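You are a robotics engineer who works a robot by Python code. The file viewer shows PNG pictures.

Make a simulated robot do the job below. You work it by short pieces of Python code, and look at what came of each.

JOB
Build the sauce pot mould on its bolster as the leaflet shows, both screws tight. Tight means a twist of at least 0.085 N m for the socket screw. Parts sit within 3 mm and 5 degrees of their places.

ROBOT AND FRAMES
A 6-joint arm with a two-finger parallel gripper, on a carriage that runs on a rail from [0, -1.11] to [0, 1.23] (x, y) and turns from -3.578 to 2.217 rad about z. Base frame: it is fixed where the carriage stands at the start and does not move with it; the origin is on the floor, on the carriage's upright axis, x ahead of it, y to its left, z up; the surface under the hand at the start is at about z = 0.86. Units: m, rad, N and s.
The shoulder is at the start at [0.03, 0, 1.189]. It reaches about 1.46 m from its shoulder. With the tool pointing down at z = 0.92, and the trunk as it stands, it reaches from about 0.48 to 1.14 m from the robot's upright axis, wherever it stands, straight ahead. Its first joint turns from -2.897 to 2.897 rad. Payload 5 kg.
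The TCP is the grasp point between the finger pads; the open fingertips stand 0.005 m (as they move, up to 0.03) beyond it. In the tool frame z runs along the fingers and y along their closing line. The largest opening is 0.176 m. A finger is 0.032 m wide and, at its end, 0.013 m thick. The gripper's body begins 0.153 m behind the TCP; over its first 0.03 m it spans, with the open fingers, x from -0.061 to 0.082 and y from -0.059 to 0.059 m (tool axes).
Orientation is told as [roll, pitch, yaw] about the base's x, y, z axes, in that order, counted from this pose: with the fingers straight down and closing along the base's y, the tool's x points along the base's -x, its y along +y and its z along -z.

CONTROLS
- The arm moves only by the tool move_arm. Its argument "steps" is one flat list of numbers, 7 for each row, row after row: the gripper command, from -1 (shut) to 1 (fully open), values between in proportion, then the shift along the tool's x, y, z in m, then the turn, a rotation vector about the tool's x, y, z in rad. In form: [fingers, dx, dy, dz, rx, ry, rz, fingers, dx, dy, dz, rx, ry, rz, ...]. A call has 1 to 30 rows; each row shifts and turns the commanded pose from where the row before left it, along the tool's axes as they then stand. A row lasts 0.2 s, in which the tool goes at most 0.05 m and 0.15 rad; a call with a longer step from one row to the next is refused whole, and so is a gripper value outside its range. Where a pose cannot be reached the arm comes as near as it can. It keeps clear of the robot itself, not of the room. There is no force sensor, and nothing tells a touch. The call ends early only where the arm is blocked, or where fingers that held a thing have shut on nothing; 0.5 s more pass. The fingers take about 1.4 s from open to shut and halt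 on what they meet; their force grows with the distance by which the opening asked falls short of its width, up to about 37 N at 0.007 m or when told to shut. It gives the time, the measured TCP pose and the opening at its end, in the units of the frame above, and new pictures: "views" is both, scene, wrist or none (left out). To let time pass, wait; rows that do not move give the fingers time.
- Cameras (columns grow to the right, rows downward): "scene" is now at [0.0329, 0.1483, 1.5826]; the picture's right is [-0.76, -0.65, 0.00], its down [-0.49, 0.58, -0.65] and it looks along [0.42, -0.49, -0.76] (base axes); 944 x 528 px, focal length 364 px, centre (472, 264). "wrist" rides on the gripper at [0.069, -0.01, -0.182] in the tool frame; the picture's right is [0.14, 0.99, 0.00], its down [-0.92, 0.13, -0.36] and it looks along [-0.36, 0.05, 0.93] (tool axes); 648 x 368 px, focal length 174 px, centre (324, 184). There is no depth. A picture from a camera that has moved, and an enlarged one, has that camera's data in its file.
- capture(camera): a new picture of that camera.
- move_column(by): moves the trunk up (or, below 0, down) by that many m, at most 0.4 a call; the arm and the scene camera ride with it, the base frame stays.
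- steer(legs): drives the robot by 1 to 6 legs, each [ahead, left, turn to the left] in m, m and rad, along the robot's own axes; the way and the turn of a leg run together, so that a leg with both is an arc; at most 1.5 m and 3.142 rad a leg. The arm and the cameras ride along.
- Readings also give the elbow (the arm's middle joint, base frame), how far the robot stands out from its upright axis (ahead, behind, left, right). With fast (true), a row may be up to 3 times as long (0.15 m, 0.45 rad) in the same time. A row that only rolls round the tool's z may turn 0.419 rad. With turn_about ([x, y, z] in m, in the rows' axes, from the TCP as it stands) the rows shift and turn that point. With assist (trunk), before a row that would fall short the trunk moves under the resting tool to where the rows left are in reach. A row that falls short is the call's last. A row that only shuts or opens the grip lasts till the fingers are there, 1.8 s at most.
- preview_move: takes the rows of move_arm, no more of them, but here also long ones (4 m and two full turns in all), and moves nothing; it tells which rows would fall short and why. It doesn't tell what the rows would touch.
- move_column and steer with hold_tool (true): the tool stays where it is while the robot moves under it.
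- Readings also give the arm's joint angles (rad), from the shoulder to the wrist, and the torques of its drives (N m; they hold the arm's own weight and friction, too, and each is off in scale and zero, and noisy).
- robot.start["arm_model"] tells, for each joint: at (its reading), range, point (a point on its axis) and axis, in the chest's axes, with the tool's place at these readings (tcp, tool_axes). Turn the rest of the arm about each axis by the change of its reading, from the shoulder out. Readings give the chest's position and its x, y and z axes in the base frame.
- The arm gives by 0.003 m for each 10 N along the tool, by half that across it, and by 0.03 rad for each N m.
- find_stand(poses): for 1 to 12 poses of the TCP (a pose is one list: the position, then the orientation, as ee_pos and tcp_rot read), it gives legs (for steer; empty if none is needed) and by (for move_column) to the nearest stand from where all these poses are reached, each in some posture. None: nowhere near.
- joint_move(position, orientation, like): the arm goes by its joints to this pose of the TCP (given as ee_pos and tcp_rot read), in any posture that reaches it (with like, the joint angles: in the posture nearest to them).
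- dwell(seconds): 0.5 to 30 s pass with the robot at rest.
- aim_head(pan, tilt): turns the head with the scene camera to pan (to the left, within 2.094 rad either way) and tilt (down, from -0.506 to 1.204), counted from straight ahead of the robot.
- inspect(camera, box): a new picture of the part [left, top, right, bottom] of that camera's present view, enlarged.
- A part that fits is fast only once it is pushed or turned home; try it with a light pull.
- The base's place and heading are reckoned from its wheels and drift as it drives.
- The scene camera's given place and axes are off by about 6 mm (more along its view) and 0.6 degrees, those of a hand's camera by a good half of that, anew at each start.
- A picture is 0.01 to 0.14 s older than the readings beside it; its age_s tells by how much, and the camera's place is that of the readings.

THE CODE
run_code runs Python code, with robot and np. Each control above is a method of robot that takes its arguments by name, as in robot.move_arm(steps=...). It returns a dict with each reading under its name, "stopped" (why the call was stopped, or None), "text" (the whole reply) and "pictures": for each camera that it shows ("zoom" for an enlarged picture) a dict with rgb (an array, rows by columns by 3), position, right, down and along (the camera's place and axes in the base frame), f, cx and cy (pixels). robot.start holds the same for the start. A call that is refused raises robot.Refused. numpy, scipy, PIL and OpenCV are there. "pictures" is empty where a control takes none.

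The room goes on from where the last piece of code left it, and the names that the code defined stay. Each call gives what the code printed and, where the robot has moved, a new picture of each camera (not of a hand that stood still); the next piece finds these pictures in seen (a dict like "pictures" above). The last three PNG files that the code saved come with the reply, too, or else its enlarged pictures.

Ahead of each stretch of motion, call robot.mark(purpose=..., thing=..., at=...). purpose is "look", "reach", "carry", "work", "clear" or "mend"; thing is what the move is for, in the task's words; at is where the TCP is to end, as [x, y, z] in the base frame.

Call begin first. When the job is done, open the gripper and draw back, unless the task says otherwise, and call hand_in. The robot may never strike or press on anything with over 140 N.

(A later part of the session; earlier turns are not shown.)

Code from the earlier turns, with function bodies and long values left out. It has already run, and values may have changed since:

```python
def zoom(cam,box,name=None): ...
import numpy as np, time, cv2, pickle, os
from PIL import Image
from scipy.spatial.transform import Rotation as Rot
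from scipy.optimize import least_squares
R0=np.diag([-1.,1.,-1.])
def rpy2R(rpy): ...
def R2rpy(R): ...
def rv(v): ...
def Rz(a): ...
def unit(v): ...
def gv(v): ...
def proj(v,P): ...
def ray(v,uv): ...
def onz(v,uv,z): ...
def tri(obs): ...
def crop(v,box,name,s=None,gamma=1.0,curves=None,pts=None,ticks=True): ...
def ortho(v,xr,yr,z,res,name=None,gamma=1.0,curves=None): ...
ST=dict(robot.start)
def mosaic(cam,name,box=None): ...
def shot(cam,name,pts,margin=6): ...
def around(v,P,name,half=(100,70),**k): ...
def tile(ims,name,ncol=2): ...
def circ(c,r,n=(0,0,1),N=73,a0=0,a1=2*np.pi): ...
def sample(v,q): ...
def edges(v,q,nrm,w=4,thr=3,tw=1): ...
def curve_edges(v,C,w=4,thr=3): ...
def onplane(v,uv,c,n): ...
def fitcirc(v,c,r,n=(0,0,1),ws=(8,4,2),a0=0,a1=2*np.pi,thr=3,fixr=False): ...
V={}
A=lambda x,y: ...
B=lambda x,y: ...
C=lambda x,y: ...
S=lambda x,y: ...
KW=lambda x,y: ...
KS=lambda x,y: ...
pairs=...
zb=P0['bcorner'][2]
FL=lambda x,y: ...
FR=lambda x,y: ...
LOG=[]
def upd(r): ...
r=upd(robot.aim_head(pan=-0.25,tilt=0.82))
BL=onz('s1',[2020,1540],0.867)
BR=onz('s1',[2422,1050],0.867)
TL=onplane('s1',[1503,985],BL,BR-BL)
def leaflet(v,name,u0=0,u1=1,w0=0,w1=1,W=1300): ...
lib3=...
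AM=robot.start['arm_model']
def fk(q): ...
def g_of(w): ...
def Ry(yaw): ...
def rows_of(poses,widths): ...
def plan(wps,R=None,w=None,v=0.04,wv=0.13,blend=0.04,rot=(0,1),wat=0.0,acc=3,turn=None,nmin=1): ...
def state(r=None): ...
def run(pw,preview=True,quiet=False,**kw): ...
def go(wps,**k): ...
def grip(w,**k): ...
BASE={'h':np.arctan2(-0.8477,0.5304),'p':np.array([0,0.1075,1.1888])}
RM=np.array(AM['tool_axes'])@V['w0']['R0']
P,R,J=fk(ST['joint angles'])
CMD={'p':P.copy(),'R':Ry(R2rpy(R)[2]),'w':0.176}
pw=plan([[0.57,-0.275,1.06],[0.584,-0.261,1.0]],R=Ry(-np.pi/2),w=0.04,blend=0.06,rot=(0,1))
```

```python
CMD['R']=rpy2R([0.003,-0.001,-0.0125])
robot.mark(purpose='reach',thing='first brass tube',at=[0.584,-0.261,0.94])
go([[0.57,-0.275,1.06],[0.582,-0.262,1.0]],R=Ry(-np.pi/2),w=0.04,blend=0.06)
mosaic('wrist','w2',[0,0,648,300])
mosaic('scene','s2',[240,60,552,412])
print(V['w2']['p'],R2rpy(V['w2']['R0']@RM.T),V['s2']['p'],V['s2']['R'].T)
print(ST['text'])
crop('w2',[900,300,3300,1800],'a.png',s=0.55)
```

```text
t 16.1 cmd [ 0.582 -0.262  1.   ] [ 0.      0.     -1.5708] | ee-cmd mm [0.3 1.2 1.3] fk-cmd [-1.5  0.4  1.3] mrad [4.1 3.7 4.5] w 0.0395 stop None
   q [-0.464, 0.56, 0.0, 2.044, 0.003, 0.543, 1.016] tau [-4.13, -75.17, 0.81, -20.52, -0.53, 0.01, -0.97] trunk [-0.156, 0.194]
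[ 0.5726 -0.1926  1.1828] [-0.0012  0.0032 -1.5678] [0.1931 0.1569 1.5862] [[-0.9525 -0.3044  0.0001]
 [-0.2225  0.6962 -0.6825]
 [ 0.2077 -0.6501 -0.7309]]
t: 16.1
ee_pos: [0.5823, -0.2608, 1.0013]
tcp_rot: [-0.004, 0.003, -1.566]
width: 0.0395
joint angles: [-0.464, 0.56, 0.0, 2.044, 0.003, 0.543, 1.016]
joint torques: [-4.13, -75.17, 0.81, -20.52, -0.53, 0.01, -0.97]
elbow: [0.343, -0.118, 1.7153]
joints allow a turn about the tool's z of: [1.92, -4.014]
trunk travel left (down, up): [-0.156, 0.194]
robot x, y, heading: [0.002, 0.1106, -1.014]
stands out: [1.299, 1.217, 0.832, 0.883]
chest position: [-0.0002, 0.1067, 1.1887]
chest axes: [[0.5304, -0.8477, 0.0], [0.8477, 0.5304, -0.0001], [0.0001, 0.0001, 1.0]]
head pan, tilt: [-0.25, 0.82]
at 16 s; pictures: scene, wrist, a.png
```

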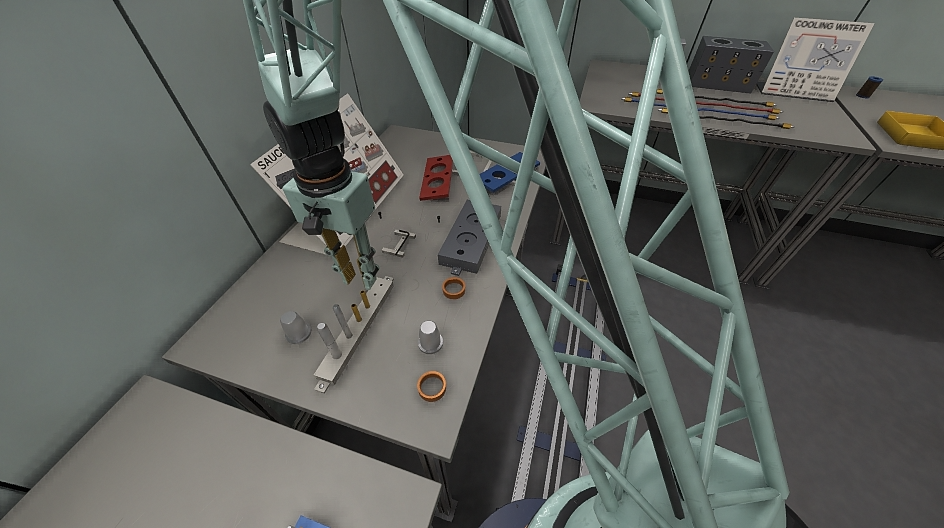

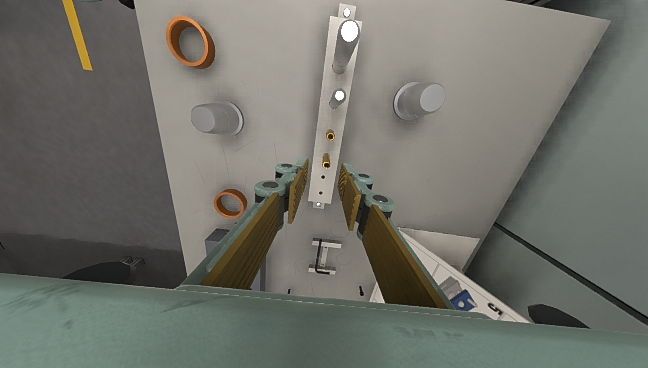

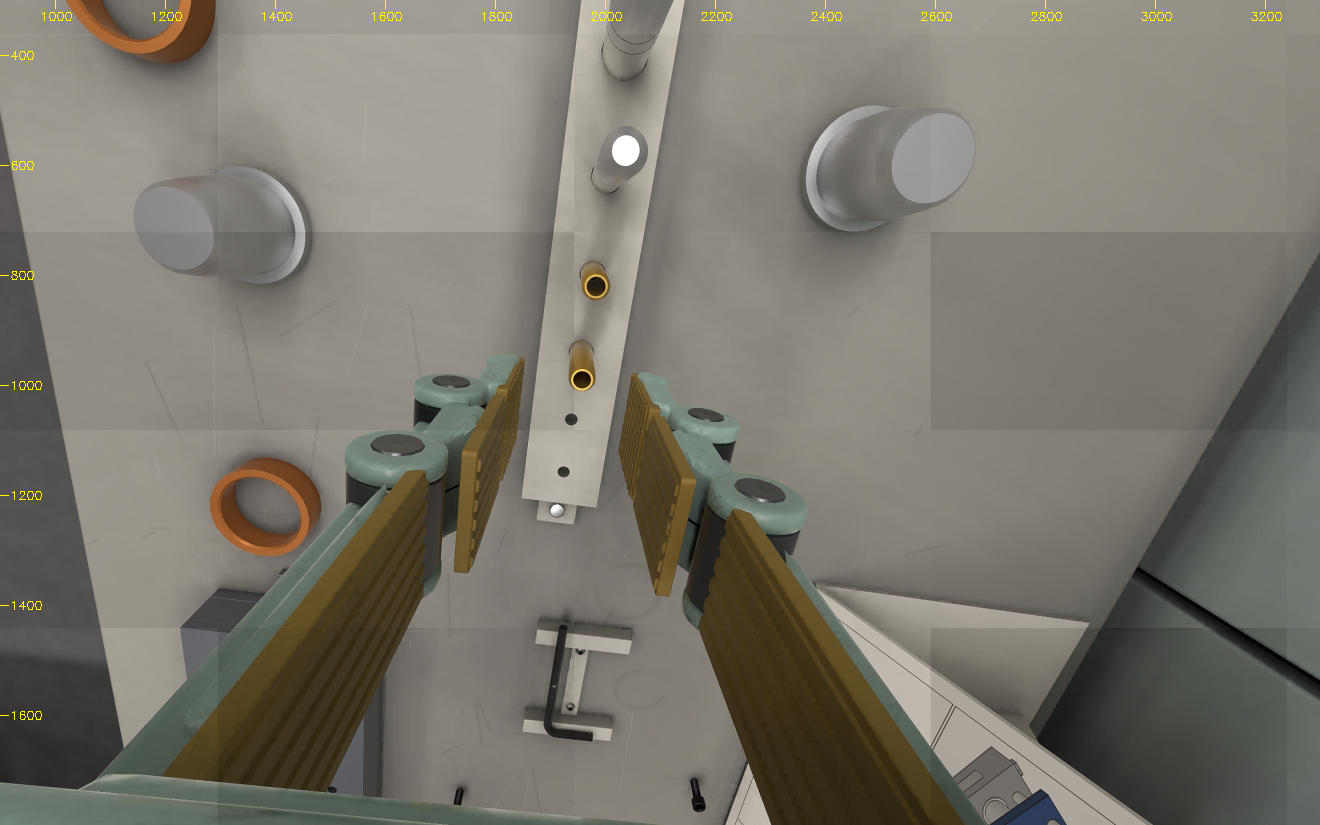

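```python
lib4=r'''
def pnp(v,obs,prior=None):
    v=gv(v); X=np.array([F[k][0] for k in obs]); q=np.array([obs[k] for k in obs]); p,R=v['p'].copy(),v['R'].copy()
    def res(x):
        d=dict(v,p=p+x[:3]*1e-3,R=rv(x[3:]*1e-3)@R); r=(proj(d,X)-q).ravel()/0.25
        return np.r_[r,x[:3]/prior[0],x[3:]/prior[1]] if prior else r
    s=least_squares(res,np.zeros(6),loss='soft_l1',f_scale=2); v['p']=p+s.x[:3]*1e-3; v['R']=rv(s.x[3:]*1e-3)@R
    return s.x,dict(zip(obs,np.round(np.linalg.norm(proj(v,X)-q,axis=1),2).tolist()))
def detect(v,keys,ws=(4,2,2),nmin=45,verbose=False,rtol=0.0006):
    v=gv(v); out={}; H,W=v['img'].shape[:2]
    for k in keys:
        c,r=F[k][:2]; q=proj(v,c)
        if (c-v['p'])@v['R'][:,2]<0.02 or not(20<q[0]<W-20 and 20<q[1]<H-20) or v['img'][int(q[1])-3:int(q[1])+3,int(q[0])-30:int(q[0])+30].sum()==0: continue
        try: c2,r2,rms,n,e=fitcirc(v,c,r,ws=ws)
        except Exception as ex: continue
        ok=n>=nmin and rms<0.42 and abs(r2-r)<rtol+0.02*r
        if verbose: print('  ',k,np.round((c2-c)*1e3,2),'d',round(r2*2e3,2),round(rms,2),n,ok)
        if ok: out[k]=proj(v,c2); v.setdefault('rad',{})[k]=r2
    return out
'''
open('lib4.py','w').write(lib4); exec(lib4)
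import warnings; warnings.filterwarnings('ignore')
F={}
w0pts={'rh1':(A(215,173),0.883,0.0033),'rh2':(A(341,189),0.883,0.0033),'tube1':(A(527,293),0.938,0.004),'tube2':(A(701,316),0.938,0.004),'rbolt':(A(91,141),0.872,0.004),
'core2':(A(830,778),0.928,0.0155),'core1':((2180+306/2,460+419/2),0.928,0.0155),'ring1':(C(1135,351),0.885,0.029),'ring2':((2180+768/2,460+257/2),0.885,0.029),'bbolt':(C(954,378),0.876,0.004),
'pilS':(C(155,257),zb,0.007),'pilL':(C(810,354),zb,0.010),'pk1':(C(338,282),zb,0.028),'pk2':(C(633,325),zb,0.028),'sh1':(C(478,179),zb,0.0031),'sh2':(C(494,426),zb,0.0031),'th1':(C(355,287),zb-0.008,0.006),'th2':(C(643,330),zb-0.008,0.006)}
for k,(q,z,r) in w0pts.items():
    c,r,rms,n,e=fitcirc('w0',onz('w0',q,z),r,ws=(7,4,2) if r>0.01 else (2,2,2)); F[k]=[c,r]; print(k,c,round(2e3*r,2),round(rms,2),n)
S1=lambda x,y:(700+x/0.4,400+y/0.4); S1c=lambda x,y:(2480+x/1.4,860+y/1.4); W2=lambda x,y:(900+x/0.55,300+y/0.55)
print(pnp('s0',{k:pairs[k][1] for k in ['rh1','rh2','tube1','tube2','rbolt','core2','bbolt','ring1','core1']}))
print(pnp('s1',{'rh1':S1(634.5,524),'rh2':S1(620,547),'tube1':S1(590,541),'tube2':S1(569,573),'core1':S1(747,625),'core2':S1(412,601),'ring2':S1(756,763),'pilS':S1c(572,542),'pilL':S1c(396,913),'sh1':S1c(586,737),'sh2':S1c(394,696)}))
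print(pnp('w2',{'rh1':W2(571,419),'rh2':W2(563.5,472),'tube1':W2(582,379),'tube2':W2(596,286),'core1':W2(174,228),'core2':W2(933,158),'ring1':W2(260,512),'rbolt':W2(557,511)}))
o=detect('w1',['ring1','ring2','core1','core2','pk1','pk2','pilS','pilL'],ws=(9,5,3,2),verbose=True); print(pnp('w1',o,(3,3)))
OBS={}
for n in ['w0','s0','w1','s1','w2']:
    for it in range(2):
        o=detect(n,F,ws=(3,2,2)); x=pnp(n,o)
    OBS[n]=o; print(n,x[1])
```

```text
rh1 [ 0.5801 -0.3311  0.883 ] 6.67 0.05 73
rh2 [ 0.58   -0.2993  0.883 ] 6.7 0.08 73
tube1 [ 0.5806 -0.2613  0.938 ] 7.6 0.09 73
tube2 [ 0.5805 -0.2213  0.938 ] 7.63 0.07 73
rbolt [ 0.5795 -0.3629  0.872 ] 8.27 0.18 67
core2 [ 0.7048 -0.155   0.928 ] 31.9 0.16 51
core1 [ 0.4046 -0.2238  0.928 ] 32.35 0.11 73
ring1 [ 0.4062 -0.3851  0.885 ] 57.38 0.12 73
ring2 [ 0.3621 -0.1296  0.885 ] 57.49 0.16 73
bbolt [ 0.4212 -0.4439  0.876 ] 8.34 0.25 73
pilS [ 0.4224 -0.6755  0.9074] 14.01 0.1 73
pilL [ 0.4216 -0.4821  0.9074] 20.0 0.12 73
pk1 [ 0.4221 -0.6221  0.9074] 56.01 0.19 73
pk2 [ 0.4218 -0.5353  0.9074] 56.1 0.19 73
sh1 [ 0.3884 -0.5791  0.9074] 6.18 0.06 73
sh2 [ 0.4555 -0.5786  0.9074] 6.14 0.07 73
th1 [ 0.4221 -0.6222  0.8994] 12.38 0.1 73
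th2 [ 0.4218 -0.5354  0.8994] 12.45 0.07 73
(array([-2.7701,  2.917 ,  1.3123, -8.159 ,  8.5037, -0.6706]), {'rh1': 1.06, 'rh2': 0.36, 'tube1': 0.88, 'tube2': 0.36, 'rbolt': 0.85, 'core2': 1.61, 'bbolt': 1.83, 'ring1': 3.23, 'core1': 4.16})
(array([-1.0774, -1.9664,  6.8794,  1.9401, 12.1351,  2.9594]), {'rh1': 1.52, 'rh2': 1.6, 'tube1': 0.39, 'tube2': 1.69, 'core1': 8.91, 'core2': 1.29, 'ring2': 6.98, 'pilS': 1.46, 'pilL': 1.15, 'sh1': 0.47, 'sh2': 0.46})
(array([ -4.2435,   3.7746,  -1.2565, -36.8542,   0.0842,  -1.5639]), {'rh1': 88.8, 'rh2': 103.33, 'tube1': 0.27, 'tube2': 1.18, 'core1': 1.98, 'core2': 0.72, 'ring1': 0.6, 'rbolt': 10.28})
   ring1 [-0.06  0.79  0.  ] d 57.42 0.13 73 True
   ring2 [0.36 0.99 0.  ] d 57.48 0.14 73 True
   core1 [0.23 1.02 0.  ] d 32.37 0.12 73 True
   core2 [0.74 0.71 0.  ] d 31.89 0.17 54 True
   pk1 [-0.47  0.51  0.  ] d 56.1 0.17 73 True
   pk2 [-0.34  0.62  0.  ] d 56.19 0.16 73 True
   pilS [-0.57  0.42  0.  ] d 14.01 0.11 73 True
   pilL [-0.23  0.68  0.  ] d 20.03 0.11 73 True
(array([ 0.4964, -1.0183, -0.4141,  0.4825,  1.1277,  1.7128]), {'ring1': 0.09, 'ring2': 0.11, 'core1': 0.21, 'core2': 0.09, 'pk1': 0.03, 'pk2': 0.06, 'pilS': 0.03, 'pilL': 0.03})
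w0 {'rh1': 0.0, 'rh2': 0.0, 'tube1': 0.0, 'tube2': 0.0, 'rbolt': 0.0, 'core2': 0.0, 'core1': 0.0, 'ring1': 0.0, 'ring2': 0.0, 'bbolt': 0.0, 'pilS': 0.0, 'pilL': 0.0, 'pk1': 0.0, 'pk2': 0.0, 'sh1': 0.0, 'sh2': 0.0, 'th1': 0.0, 'th2': 0.0}
s0 {'rh1': 0.15, 'rh2': 0.28, 'tube1': 0.27, 'tube2': 0.67, 'rbolt': 0.53, 'core1': 8.08, 'ring1': 1.67, 'ring2': 4.07, 'bbolt': 1.04, 'sh1': 0.91, 'sh2': 0.27, 'th2': 0.3}
w1 {'rh1': 0.11, 'rh2': 0.1, 'tube1': 0.02, 'tube2': 0.06, 'rbolt': 0.11, 'core2': 0.06, 'core1': 0.2, 'ring1': 0.11, 'ring2': 0.12, 'bbolt': 0.02, 'pilS': 0.05, 'pilL': 0.05, 'pk1': 0.04, 'pk2': 0.08, 'sh1': 0.05, 'sh2': 0.02, 'th1': 0.02, 'th2': 0.03}
s1 {'rh1': 0.33, 'rh2': 0.12, 'tube1': 1.17, 'tube2': 1.29, 'rbolt': 1.08, 'core2': 2.61, 'core1': 9.18, 'ring1': 1.72, 'ring2': 4.18, 'bbolt': 0.68, 'pilS': 1.02, 'pilL': 1.38, 'pk1': 0.39, 'pk2': 0.73, 'sh1': 0.39, 'sh2': 0.82, 'th1': 0.38, 'th2': 0.77}
w2 {'rh1': 0.55, 'rh2': 0.22, 'tube1': 0.48, 'tube2': 1.02, 'rbolt': 1.33, 'core2': 0.96, 'core1': 8.56, 'ring1': 3.28, 'sh2': 0.24}
at 16 s; pictures: none, as the robot has not moved
```

```python
lib5=r'''
def toolpose(v):
    """blend of the noisy readings of the tool's pose for a view"""
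    st=gv(v)['st']; P,R,J=fk(st['joint angles'])
    Re=rpy2R(st['tcp_rot']); d=Rot.from_matrix(Re@R.T).as_rotvec()
    return 0.5*P+0.5*np.array(st['ee_pos']), rv(0.3*d)@R
def BA(names,fixscale=None,verbose=True,groups=()):
    keys=[k for k in F if sum(k in OBS[n] for n in names)>=2]; ki={k:i for i,k in enumerate(keys)}
    X0=np.array([F[k][0] for k in keys]); nv=len(names); TP={n:toolpose(n) for n in names if V[n]['cam']=='wrist'}
    def unpack(x):
        X=X0+x[:3*len(keys)].reshape(-1,3)*1e-3; o=3*len(keys); m=x[o+6*nv:]
        vs={n:dict(p=V[n]['p']+x[o+6*i:o+6*i+3]*1e-3,R=rv(x[o+6*i+3:o+6*i+6]*1e-3)@V[n]['R'],cx=V[n]['cx'],cy=V[n]['cy'],f=V[n]['f0']*(1+1e-3*(m[6] if V[n]['cam']=='wrist' else m[7]))) for i,n in enumerate(names)}
        return X,vs,MT['p']+m[:3]*1e-3,rv(m[3:6]*1e-3)@MT['R'],m
    def res(x):
        X,vs,mp,mR,m=unpack(x); r=[]
        for n in names:
            ks=[k for k in OBS[n] if k in ki]
            r.append((proj(vs[n],X[[ki[k] for k in ks]])-np.array([OBS[n][k] for k in ks])).ravel()/0.15)
            if n in TP:
                P,R=TP[n]; Rt=vs[n]['R']@mR.T; Pt=vs[n]['p']-Rt@mp; dr=Rot.from_matrix(Rt@R.T).as_rotvec()
                if n=='w0': r+=[(Pt-np.array(V[n]['st']['ee_pos']))*1e3/[3,3,0.7],R2rpy(Rt)*1e3/[0.4,0.4,5]]
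                else: r+=[(Pt-P)*1e3/0.5,dr*1e3/0.7]
        r+=[(mp-[0.069,-0.01,-0.182])*1e3/3.5,Rot.from_matrix(mR@RM.T).as_rotvec()*1e3/6,m[6:8]/[1.0,1.0]]
        for g in groups:
            z=X[[ki[k] for k in g if k in ki],2]; r.append((z-z.mean())*1e3/0.06)
        return np.concatenate(r)
    s=least_squares(res,np.zeros(3*len(keys)+6*nv+8),loss='soft_l1',f_scale=2)
    X,vs,mp,mR,m=unpack(s.x); cov=np.sqrt(np.diag(np.linalg.pinv(s.jac.T@s.jac)))
    for k in keys: F[k][0]=X[ki[k]]
    for n in names: V[n].update(vs[n])
    MT.update(p=mp,R=mR,fw=1+1e-3*m[6],fs=1+1e-3*m[7])
    if verbose:
        print('cost',round(s.cost,1),len(s.fun),'mount',mp*1e3,Rot.from_matrix(mR@RM.T).as_rotvec()*1e3,'f',m[6:8],'sd',cov[-8:])
        for n in names:
            e={k:round(float(np.linalg.norm(proj(n,F[k][0])-OBS[n][k])),2) for k in OBS[n] if k in ki}
            out=''
            if n in TP:
                Rt=V[n]['R']@mR.T; Pt=V[n]['p']-Rt@mp; out=(np.round((Pt-TP[n][0])*1e3,2),np.round(Rot.from_matrix(Rt@TP[n][1].T).as_rotvec()*1e3,2))
            print(n,len(e),'rms',round(np.sqrt(np.mean(np.square(list(e.values())))),2),{k:x for k,x in e.items() if x>0.4},out)
def tool_of(v):
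    v=gv(v); Rt=v['R']@MT['R'].T; return v['p']-Rt@MT['p'],Rt
def intool(v):
    return dict(gv(v),p=MT['p'],R=MT['R'])
def recal(v):
    if v['cam']=='wrist':
        P,R=toolpose(v); v['p']=P+R@MT['p']; v['R']=R@MT['R']; v['f']=v['f0']*MT['fw']
    else:
        s=V[SREF]; v['R']=v['R0']@s['R0'].T@s['R']; v['p']=v['p0']+s['p']-s['p0']; v['f']=v['f0']*MT['fs']
'''
open('lib5.py','w').write(lib5); exec(lib5)
MT=dict(p=np.array([0.069,-0.01,-0.182]),R=RM.copy(),fw=1,fs=1); SREF='s1'
GR=[['pilS','pilL','pk1','pk2','sh1','sh2'],['rh1','rh2'],['core1','core2'],['ring1','ring2'],['th1','th2'],['tube1','tube2']]
N=['w0','s0','w1','s1','w2']
OBS['w2'].pop('sh2',None)
for it in range(3):
    BA(N,groups=GR,verbose=it==2)
    if it<2:
        for n in N: OBS[n]=detect(n,F,ws=(3,2,2))
        for k in F: F[k][1]=np.median([V[n]['rad'][k] for n in N if k in OBS[n]])
for k in F: print(k,F[k][0]*1e3,[round(V[n]['rad'][k]*2e3,2) for n in N if k in OBS[n]])
```

```text
cost 19.4 194 mount [  66.388    -8.3623 -181.9917] [ 1.1029 -7.2425 -0.7212] f [0.2819 0.017 ] sd [0.8694 1.0333 3.4999 0.529  0.4933 5.8241 0.8491 0.8487]
w0 18 rms 0.07 {} (array([265.38,  75.47,  -0.23]), array([ -0.54,   0.16, 708.62]))
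s0 12 rms 0.19 {'sh1': 0.52} 
w1 18 rms 0.08 {} (array([0.01, 0.07, 0.31]), array([0.14, 0.4 , 0.17]))
s1 18 rms 0.09 {} 
w2 10 rms 0.11 {} (array([-0.01, -0.04, -0.06]), array([ 0.05, -0.62, -0.17]))
rh1 [ 585.3973 -330.3778  883.6498] [np.float64(6.69), np.float64(6.7), np.float64(6.7), np.float64(6.74), np.float64(6.79)]
rh2 [ 585.2537 -298.4306  883.6418] [np.float64(6.72), np.float64(6.68), np.float64(6.72), np.float64(6.74), np.float64(6.8)]
tube1 [ 585.0907 -260.5053  939.6013] [np.float64(7.61), np.float64(7.66), np.float64(7.64), np.float64(7.7), np.float64(7.73)]
tube2 [ 584.8983 -220.5786  939.6075] [np.float64(7.64), np.float64(7.64), np.float64(7.63), np.float64(7.7), np.float64(7.75)]
rbolt [ 585.3958 -362.2159  871.5779] [np.float64(8.32), np.float64(9.0), np.float64(8.28), np.float64(8.95), np.float64(8.19)]
core2 [ 709.1088 -154.2413  930.5864] [np.float64(31.9), np.float64(31.85), np.float64(31.92), np.float64(31.93)]
core1 [ 409.2307 -223.9835  930.6057] [np.float64(32.15), np.float64(32.0), np.float64(32.16), np.float64(31.98), np.float64(31.95)]
ring1 [ 410.9385 -384.8084  881.6574] [np.float64(57.87), np.float64(57.72), np.float64(57.86), np.float64(57.75), np.float64(57.76)]
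ring2 [ 366.3468 -127.4768  881.6858] [np.float64(57.85), np.float64(57.83), np.float64(57.82), np.float64(57.82), np.float64(57.77)]
bbolt [ 426.1743 -443.8179  874.0528] [np.float64(8.39), np.float64(8.54), np.float64(8.36), np.float64(8.61)]
pilS [ 427.2658 -678.4902  903.548 ] [np.float64(14.17), np.float64(14.16), np.float64(14.04)]
pilL [ 426.3712 -482.7999  903.5588] [np.float64(20.22), np.float64(20.23), np.float64(20.06)]
pk1 [ 427.0035 -624.4963  903.5493] [np.float64(56.67), np.float64(56.68), np.float64(56.56)]
pk2 [ 426.6157 -536.6188  903.5528] [np.float64(56.73), np.float64(56.76), np.float64(56.53)]
sh1 [ 392.9002 -580.8119  903.5682] [np.float64(6.25), np.float64(5.84), np.float64(6.23), np.float64(6.14)]
sh2 [ 460.7495 -580.5537  903.5254] [np.float64(6.22), np.float64(5.79), np.float64(6.23), np.float64(6.09), np.float64(6.13)]
th1 [ 427.0184 -624.5986  895.4647] [np.float64(12.53), np.float64(12.55), np.float64(12.35)]
th2 [ 426.6239 -536.746   895.4641] [np.float64(12.59), np.float64(12.26), np.float64(12.6), np.float64(12.36)]
at 16 s; pictures: none, as the robot has not moved
```

```python
vt=intool('w1')
for nm,q,y in [('L tip near',FL(985,80),-.088),('L tip far',FL(992,265),-.088),('L base near',FL(835,143),-.088),('L base far',FL(858,367),-.088),('L mid top near',FL(500,303),-.088),('L mid top far',FL(570,597),-.088),
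  ('R tip near',FR(153,78),.088),('R tip far',FR(97,258),.088),('R base near',FR(303,185),.088),('R base far',FR(224,400),.088),('R mid top near',FR(628,424),.088),('R mid top far',FR(486,697),.088)]:
    print(nm,onplane(vt,q,[0,y,0],[0,1,0])*1e3)
DISC={}
for n,L in [('w1',[('Lj2',FL(680,129)),('Lj1',FL(247,283)),('Rj2',FR(460,206)),('Rj1',FR(866,464))]),('w2',[('Lj2',W2(451,381)),('Lj1',W2(397,444)),('Rj2',W2(706,414)),('Rj1',W2(760,489))])]:
    vt=intool(n)
    for nm,q in L:
        c,r,rms,k,e=fitcirc(vt,onplane(vt,q,[0.0195,0,0],[1,0,0]),0.0062,n=(1,0,0),ws=(6,4,3)); print(n,nm,c*1e3,round(r*2e3,2),round(rms,2),k); DISC[n,nm]=proj(vt,c)
crop('w2',[1620,900,2260,1420],'a.png',s=2,gamma=0.7)
around('s2',[0.582,-0.262,0.99],'b.png',half=(200,200),s=2.5,gamma=0.7)
```

```text
L tip near [ 15.2934 -88.      -0.4589]
L tip far [-16.8675 -88.       0.0401]
L base near [ 16.67   -88.     -43.1584]
L base far [-15.2214 -88.     -42.0106]
L mid top near [ 16.6661 -88.     -93.5116]
L mid top far [-14.3278 -88.     -92.3936]
R tip near [15.4399 88.     -0.4912]
R tip far [-15.2305  88.      -1.4647]
R base near [ 16.4503  88.     -42.4272]
R base far [-14.0402  88.     -43.2685]
R mid top near [ 17.1404  88.     -92.7467]
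R mid top far [-12.9334  88.     -93.0564]
w1 Lj2 [ 19.5    -98.568  -52.1449] 13.07 0.4 20
w1 Lj1 [  19.5    -100.8021 -100.0784] 10.91 0.37 25
w1 Rj2 [ 19.5    101.2012 -49.7026] 13.66 0.36 16
w1 Rj1 [ 19.5    103.0535 -97.874 ] 13.62 0.39 12
w2 Lj2 [ 19.5    -36.2225 -28.9709] 11.07 0.43 28
w2 Lj1 [ 19.5    -37.2411 -76.052 ] 10.76 0.36 25
w2 Rj2 [ 19.5     35.3275 -27.7768] 11.19 0.46 24
w2 Rj1 [ 19.5     36.5766 -75.179 ] 11.05 0.44 27
at 16 s; pictures: a.png, b.png
```

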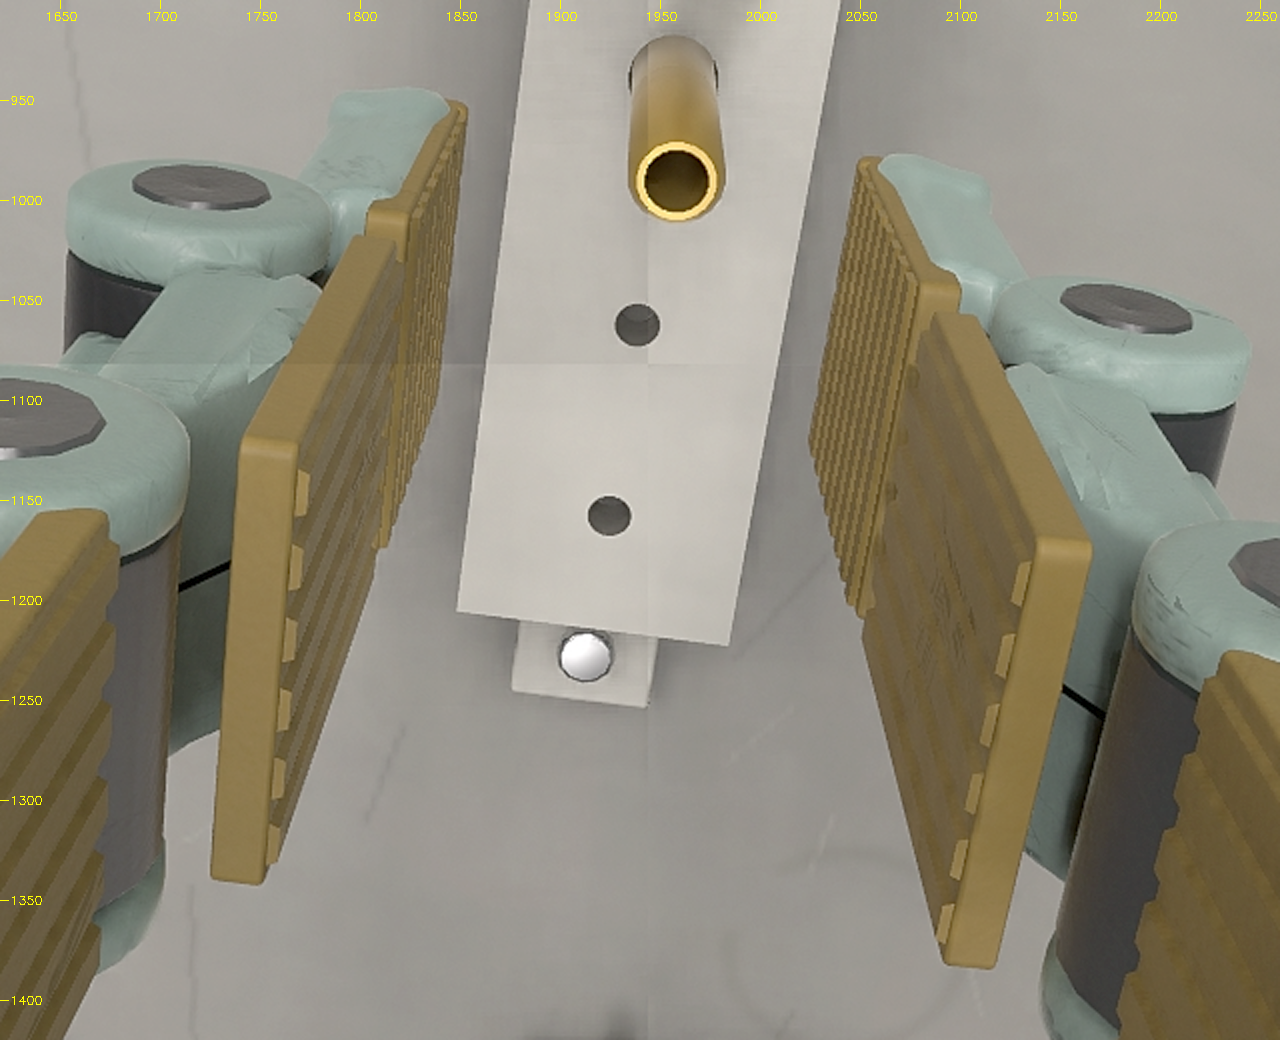

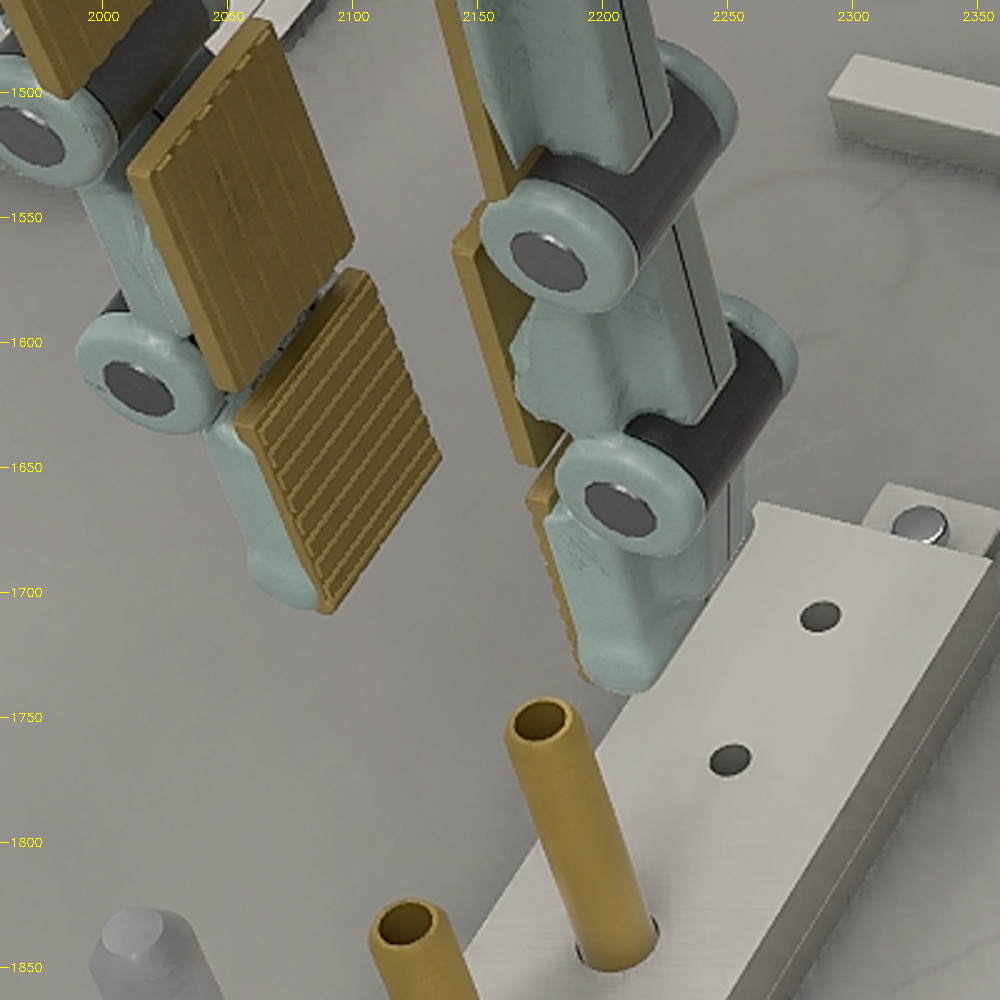

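```python
recal(V['s2']); o=detect('s2',F); print(pnp('s2',o,(0.3,0.3)))
def org(v,P,half):
    q=proj(v,P); return np.array([int(round(q[0]-half[0])),int(round(q[1]-half[1]))])
o2=np.array([2000-102/2.5,1500-92/2.5]); print(o2)
S2=lambda x,y:o2.round()+np.array([x,y])/2.5; W2c=lambda x,y:(1620+x/2,900+y/2)
Pt,Rt=tool_of('w2')
for nm,a,b in [('Rtipnear',W2c(858,160),S2(336,611)),('Rtipfar',W2c(808,440),S2(442,457)),('Rj2',W2c(1127,309),S2(138,389)),('Lj2',W2c(201,187),S2(621,509)),('Lj1',W2(397,444),S2(548,262)),('Rbase',W2c(922,282),S2(256,427))]:
    P,e=tri([('w2',a),('s2',b)]); print(nm,Rt.T@(P-Pt)*1e3,np.round(np.array(e)*1e3,2))
# table height from bottom corners
def zbelow(v,qtop,ztop,qbot):
    P=onz(v,qtop,ztop); d=ray(v,qbot); p=gv(v)['p']; t=((P-p)[:2]@d[:2])/(d[:2]@d[:2]); return P*1e3,(p[2]+t*d[2])*1e3
print('bolster',zbelow('s1',S1c(204,935),0.90355,S1c(212,1019)),zbelow('s1',S1c(537,1010),0.90355,S1c(536,1096)),zbelow('s1',S1c(537,1010),0.90355,S1c(536,1076)),zbelow('s1',S1c(537,1010),0.90355,S1c(536,1028)))
print('rack',zbelow('s0',B(248,811),0.88365,B(268,861)),zbelow('s0',B(248,811),0.88365,B(262,846)))
for k,a,b,r in [('pS',W2(625,151),S1(526,574),0.005),('pL',(349.5*6,31*6),S1(490,622),0.007)]:
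    P,e=tri([('w2',a),('s1',b)]); c,r,rms,n,_=fitcirc('w2',P,r,ws=(12,6,2)); F[k]=[c,r]; print(k,P,e,c,r,rms,n)
crop('w2',[1940,40,2260,700],'a.png',s=1.6)
crop('s1',[1650,1700,2400,2380],'b.png',s=1.6)
```

```text
(array([-0.0242,  0.0375,  0.0535, -0.0331,  0.0017, -0.0848]), {'rh1': 0.05, 'rh2': 0.02, 'tube1': 0.03, 'tube2': 0.06, 'rbolt': 0.22, 'core2': 0.07, 'core1': 0.03, 'ring1': 0.07, 'ring2': 0.01, 'bbolt': 0.14, 'pilL': 0.07, 'pk2': 0.12, 'sh1': 0.38, 'sh2': 0.1, 'th1': 0.04, 'th2': 0.04})
[1959.2 1463.2]
Rtipnear [15.3085 19.8194 24.3464] [0.05 0.05]
Rtipfar [-15.355   19.8274  23.5938] [0.08 0.08]
Rj2 [ 17.0516  37.758  -19.8425] [0.01 0.01]
Lj2 [ 16.6527 -37.8372 -19.8427] [0.09 0.09]
Lj1 [ 16.8886 -39.146  -69.9489] [0.05 0.05]
Rbase [ 15.4586  21.4127 -15.4604] [0.21 0.21]
bolster (array([ 480.7907, -455.4998,  903.55  ]), np.float64(864.6163123251777)) (array([ 371.6321, -456.8855,  903.55  ]), np.float64(863.4879374858474)) (array([ 371.6321, -456.8855,  903.55  ]), np.float64(873.0253094370402)) (array([ 371.6321, -456.8855,  903.55  ]), np.float64(895.3620258000612))
rack (array([562.0914, -71.17  , 883.65  ]), np.float64(864.5319545948769)) (array([562.0914, -71.17  , 883.65  ]), np.float64(870.3345522477873))
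pS [ 0.5842 -0.176   0.9963] [0.00040657400484937377, 0.0004065740048494054] [ 0.5847 -0.1756  0.9963] 0.0040333780784579795 0.10770591502821238 73
pL [ 0.5845 -0.1256  0.9972] [0.0002706014683990507, 0.00027060146839924434] [ 0.5844 -0.126   0.9972] 0.006984123785228104 0.1302328104841166 73
at 16 s; pictures: a.png, b.png
```

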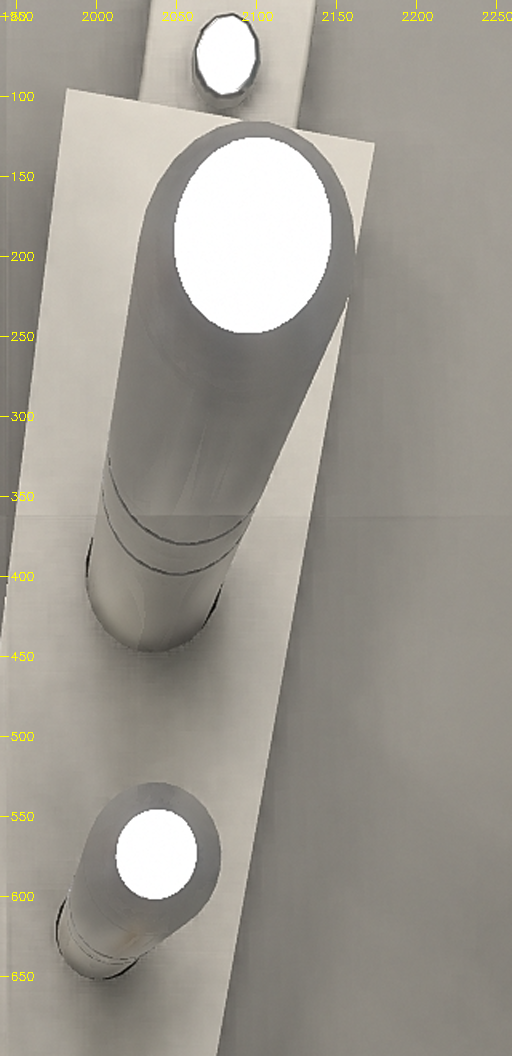

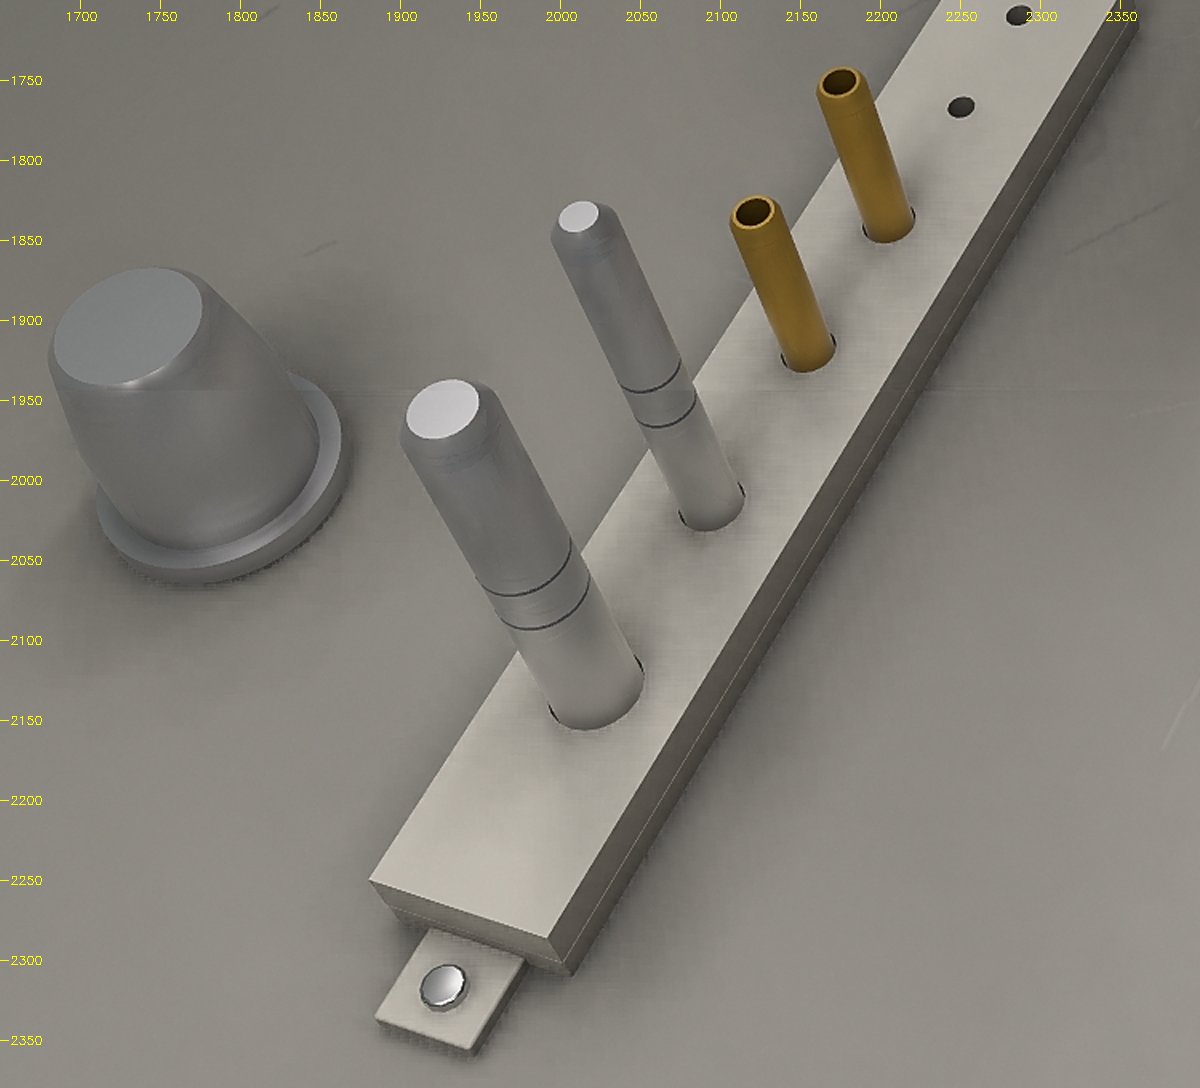

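```python
# move the frame so that the open tips read 4 mm and the table 0.86
for k in F: F[k][0]=F[k][0]-[0,0,0.004]
for n in V: V[n]['p']=V[n]['p']-[0,0,0.004]
MT['p']=MT['p']+[0,0,0.004]
lib5=lib5.replace("[0.069,-0.01,-0.182])*1e3/3.5","[0.0664,-0.0084,-0.178])*1e3/[0.3,0.2,0.5]").replace("        for g in groups:","        r.append([(np.linalg.norm(X[ki['pilS']]-X[ki['pilL']])-0.196)*1e3/0.05])\n        for g in groups:")
open('lib5.py','w').write(lib5); exec(lib5)
N=['w0','s0','w1','s1','w2']
for it in range(2):
    for n in N: OBS[n]=detect(n,F,ws=(3,2,2))
    for n in N:
        for k in ('rbolt','bbolt'):
            if n[0]=='s': OBS[n].pop(k,None)
    OBS['s0'].pop('sh1',None); OBS['s0'].pop('sh2',None)
    BA(N,groups=GR+[['pS','pL']],verbose=it==1)
for k in F: F[k][1]=np.median([V[n]['rad'][k] for n in N if k in OBS[n]]); print(k,F[k][0]*1e3,round(F[k][1]*2e3,2))
Pt,Rt=tool_of('w2'); print(Pt,R2rpy(Rt))
lib6=r'''
ERR=dict(p=np.zeros(3),R=np.eye(3))
def seterr(v):
    P,R=tool_of(v); ERR['p']=P-CMD['p']; ERR['R']=R@CMD['R'].T
    P2,R2=toolpose(v)
    print('seen tool',np.round(P*1e3,2),R2rpy(R),'| seen-cmd',np.round(ERR['p']*1e3,2),np.round(Rot.from_matrix(ERR['R']).as_rotvec()*1e3,1),'| seen-read',np.round((P-P2)*1e3,2),np.round(Rot.from_matrix(R@R2.T).as_rotvec()*1e3,1))
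def to(wps,R=None,**k):
    """move so that the true pose ends as given"""
    return go(np.atleast_2d(wps)-ERR['p'],R=None if R is None else ERR['R'].T@R,**k)
def locate(name,keys,verbose=False,nmin=40,ws=(10,5,3,2)):
    v=V[name]; pr=(0.8,1.2) if v['cam']=='wrist' else (0.3,0.3)
    o=detect(v,keys,ws=ws if v['cam']=='wrist' else (3,2),nmin=nmin)
    if not o: print('no landmarks'); return
    pnp(v,o,pr); o=detect(v,keys,ws=(3,2,2),verbose=verbose,nmin=nmin); recal(v); x=pnp(v,o,pr); OBS[name]=o
    print(name,'landmarks',x[1],np.round(x[0],2))
def wlook(name,keys,box=[108,60,540,300],**k):
    mosaic('wrist',name,box); locate(name,keys,**k); seterr(name)
def slook(name,P,half=0.06,keys=()):
    shot('scene',name,np.array(P)+np.array([[1,1,1],[-1,-1,1],[1,-1,-1],[-1,1,-1]])*half)
    if keys: locate(name,keys)
'''
open('lib6.py','w').write(lib6); exec(lib6)
seterr('w2')
RD=Ry(-np.pi/2)
t1=F['tube1'][0]; gp=np.r_[t1[:2],t1[2]-0.022+0.029]
robot.mark(purpose='reach',thing='first brass tube',at=gp.tolist())
to(gp,R=RD,w=0.026,v=0.025,acc=2)
wlook('w3',['rh1','rh2','tube2','core1','core2','ring1','ring2','pS','pL','rbolt'],box=[108,0,540,300])
print('tube top in tool',tool_of('w3')[1].T@(t1-tool_of('w3')[0])*1e3)
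crop('w3',[1620,850,2260,1420],'a.png',s=1.5,gamma=0.8)
```

```text
cost 5.6 197 mount [  66.408    -8.3935 -178.    ] [ 1.2636 -7.0154 -0.9831] f [0.0467 0.0802] sd [0.2639 0.1967 0.5    0.5128 0.4791 3.0785 0.6514 0.808 ]
w0 18 rms 0.04 {} (array([265.34,  75.46,  -0.14]), array([ -0.53,   0.19, 708.62]))
s0 10 rms 0.04 {} 
w1 18 rms 0.04 {} (array([-0.03,  0.04,  0.4 ]), array([0.15, 0.45, 0.16]))
s1 18 rms 0.04 {} 
w2 12 rms 0.06 {} (array([ 0.03, -0.01, -0.18]), array([-0.1 , -0.59, -0.16]))
rh1 [ 585.3834 -330.4144  879.2327] 6.71
rh2 [ 585.2308 -298.4257  879.2257] 6.73
tube1 [ 585.0676 -260.4516  935.2461] 7.67
tube2 [ 584.8644 -220.476   935.2515] 7.65
rbolt [ 585.4243 -362.334   866.785 ] 8.3
core2 [ 709.204  -154.0285  926.2076] 31.95
core1 [ 408.9687 -223.9235  926.225 ] 32.04
ring1 [ 410.7104 -384.9647  877.2246] 57.84
ring2 [ 365.994  -127.2981  877.257 ] 57.9
bbolt [ 425.995  -444.0692  869.4838] 8.39
pilS [ 427.1443 -679.0922  899.139 ] 14.18
pilL [ 426.1959 -483.096   899.1529] 20.25
pk1 [ 426.8666 -625.0103  899.1421] 56.75
pk2 [ 426.4549 -536.9969  899.1461] 56.81
sh1 [ 392.6839 -581.2908  899.1402] 6.24
sh2 [ 460.6618 -580.9658  899.128 ] 6.18
th1 [ 426.8799 -625.1136  891.0476] 12.55
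th2 [ 426.4605 -537.124   891.0424] 12.49
pS [ 584.6537 -175.4889  992.1374] 8.02
pL [ 584.4363 -125.5051  992.1514] 14.04
[ 0.5814 -0.2612  1.0011] [-0.0032  0.0037 -1.5664]
seen tool [ 581.42 -261.22 1001.1 ] [-0.0032  0.0037 -1.5664] | seen-cmd [-0.58  0.78  1.1 ] [3.7 3.2 4.4] | seen-read [ 0.03 -0.01 -0.18] [-0.1 -0.6 -0.2]
t 17.5 cmd [ 0.5856 -0.2612  0.9411] [ 0.0032 -0.0037 -1.5752] | ee-cmd mm [-2.  -0.6  1.2] fk-cmd [-1.4 -0.9  0.2] mrad [-0.4  3.7 -1.3] w 0.0252 stop None
   q [-0.469, 0.642, 0.0, 2.065, -0.009, 0.433, 1.042] tau [-4.44, -80.47, 0.52, -18.02, -0.46, 0.08, -1.03] trunk [-0.156, 0.194]
w3 landmarks {'rh1': 0.08, 'rh2': 0.08, 'tube2': 0.04, 'core1': 0.07, 'core2': 0.1, 'ring1': 0.13, 'ring2': 0.17, 'pS': 0.09, 'rbolt': 1.53} [ 0.68  0.81 -0.88  0.38  0.79  0.91]
seen tool [ 584.54 -261.08  940.93] [-0.0017 -0.0037 -1.5752] | seen-cmd [-1.1   0.15 -0.21] [0. 5. 0.] | seen-read [ 0.6   0.88 -0.91] [0.4 0.8 0.9]
tube top in tool [0.6525 0.5306 5.6816]
at 17 s; pictures: scene, wrist, a.png
```

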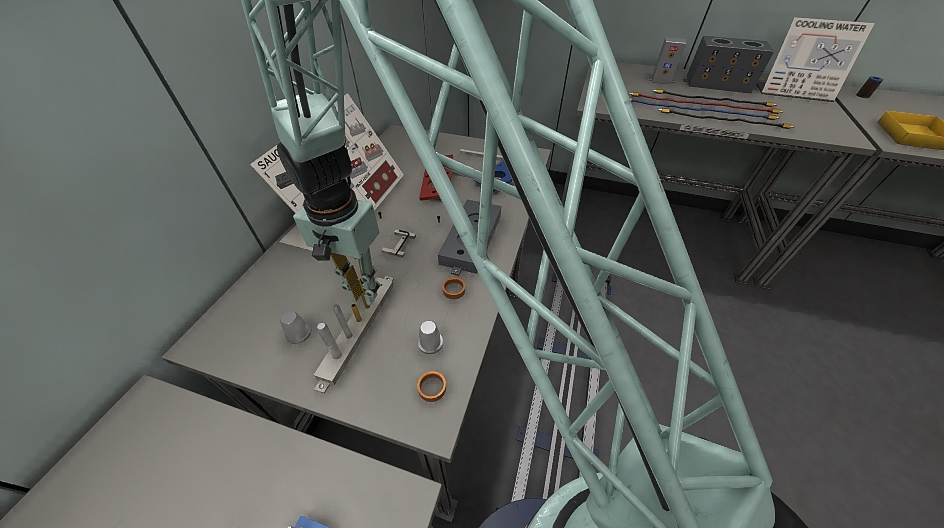

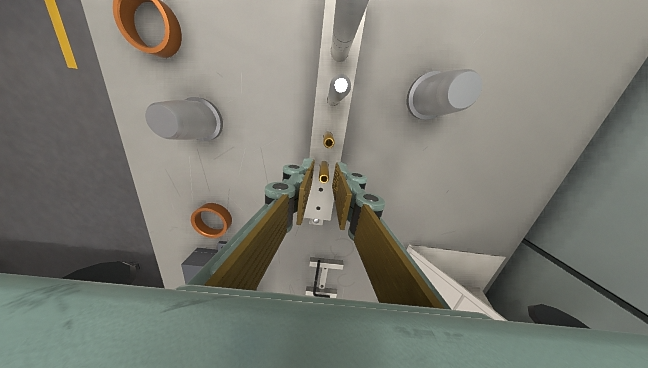

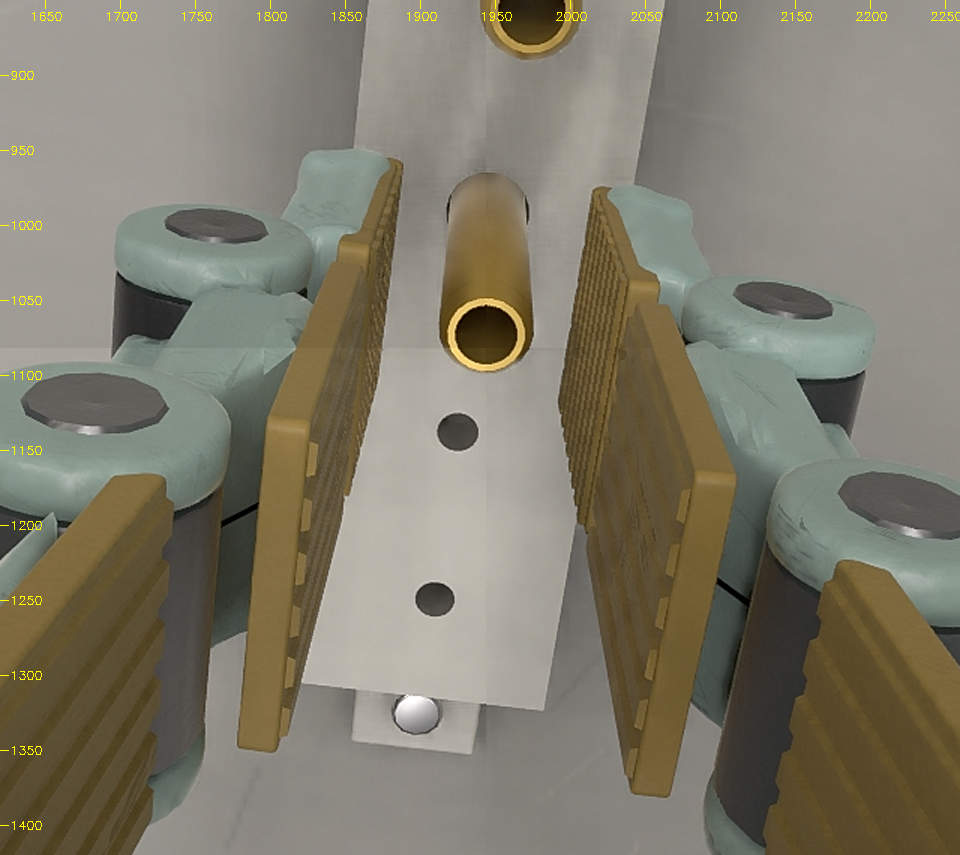

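```python
def shut(d=(0,0,0),w=0.0,R=None):
    p=CMD['p']+np.array(d); R=CMD['R'] if R is None else R
    return run(([(p,R),(p,R)],[CMD['w'],w]),preview=False)
shut([0.0005,0.0004,0])
wlook('w4',['rh1','rh2','tube2','core1','core2','ring1','ring2','pS'],box=[108,0,540,300])
vt=intool('w4'); Pt,Rt=tool_of('w4'); c,r,rms,n,_=fitcirc(vt,Rt.T@(t1-Pt),0.0038,ws=(5,3,2)); print('top in tool',c*1e3,r*2e3,rms,n)
crop('w4',[1760,880,2120,1200],'a.png',s=2.5,gamma=0.8)
if 0.007<ST['width']<0.014:
    h=F['th1'][0]
    robot.mark(purpose='carry',thing='first brass tube',at=[h[0],h[1],0.945])
    p=Pt
    to([[p[0],p[1],1.02],[h[0],h[1],1.02],[h[0],h[1],0.980]],R=RD,blend=[0.05,0.04],v=0.04,acc=4)
    wlook('w5',['pilS','pilL','pk1','pk2','sh1','sh2','th2','ring1'],box=[162,0,486,300],verbose=True)
    slook('s5',[h[0],h[1],0.93],keys=['pilS','pilL','pk1','pk2','sh1','sh2','th2','th1'])
    crop('w5',[1760,780,2120,1160],'b.png',s=2.5,gamma=0.8)
    around('s5',[h[0],h[1],0.925],'c.png',half=(90,90),s=5,gamma=0.7)
```

```text
t 18.4 cmd [ 0.5861 -0.2608  0.9411] [ 0.0032 -0.0037 -1.5752] | ee-cmd mm [-0.8  0.6 -0.4] fk-cmd [-1.2 -0.2  0.2] mrad [-0.4  3.7 -1.3] w 0.0121 stop None
   q [-0.471, 0.642, 0.0, 2.065, -0.009, 0.433, 1.044] tau [-3.57, -79.39, 0.69, -18.15, -0.52, -0.03, -1.04] trunk [-0.156, 0.194]
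w4 landmarks {'rh1': 0.03, 'rh2': 0.03, 'tube2': 0.03, 'core1': 0.08, 'core2': 0.02, 'ring1': 0.05, 'ring2': 0.06, 'pS': 0.03} [0.4  0.38 0.45 0.01 0.12 0.87]
seen tool [ 585.58 -260.21  941.48] [-0.0008 -0.0046 -1.5752] | seen-cmd [-0.56  0.62  0.34] [-0.9  4.  -0. ] | seen-read [0.44 0.38 0.44] [0.  0.1 0.9]
top in tool [-0.3111  0.3507  6.2401] 7.766048253588154 0.10312607158158829 73
t: 20.5
ee_pos: [0.5018, -0.4545, 1.0226]
tcp_rot: [0.007, 0.015, -1.576]
width: 0.0
joint angles: [-0.168, 0.599, 0.0, 1.887, 0.026, 0.665, 0.71]
joint torques: [-5.58, -82.57, 0.39, -22.84, 0.05, 0.2, -1.2]
elbow: [0.2837, -0.2171, 1.7007]
joints allow a turn about the tool's z of: [2.269, -3.665]
trunk travel left (down, up): [-0.156, 0.194]
robot x, y, heading: [0.002, 0.1105, -1.014]
stands out: [1.299, 1.218, 0.832, 0.883]
chest position: [-0.0002, 0.1064, 1.1887]
chest axes: [[0.5304, -0.8478, -0.0001], [0.8478, 0.5304, 0.0], [0.0001, -0.0001, 1.0]]
head pan, tilt: [-0.25, 0.82]
stopped in row 9: the held thing left the tool; the commanded pose is now the measured one
t 20.5 cmd [ 0.4274 -0.6257  0.9797] [ 0.004   0.0009 -1.5708] | ee-cmd mm [ 74.4 171.2  42.9] fk-cmd [ 73.  171.4  41.9] mrad [16.6 -1.9 -3.4] w 0.0 stop stopped in row 9: the held thing left the tool; the commanded pose is now the measured one
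   q [-0.168, 0.599, 0.0, 1.887, 0.026, 0.665, 0.71] tau [-5.58, -82.57, 0.39, -22.84, 0.05, 0.2, -1.2] trunk [-0.156, 0.194]
Traceback (most recent call last):
  File "code23", line 13, in <module>
    to([[p[0],p[1],1.02],[h[0],h[1],1.02],[h[0],h[1],0.980]],R=RD,blend=[0.05,0.04],v=0.04,acc=4)
    ~~^^^^^^^^^^^^^^^^^^^^^^^^^^^^^^^^^^^^^^^^^^^^^^^^^^^^^^^^^^^^^^^^^^^^^^^^^^^^^^^^^^^^^^^^^^^
RuntimeError: stopped: stopped in row 9: the held thing left the tool; the commanded pose is now the measured one
at 21 s; pictures: scene, wrist, a.png
```

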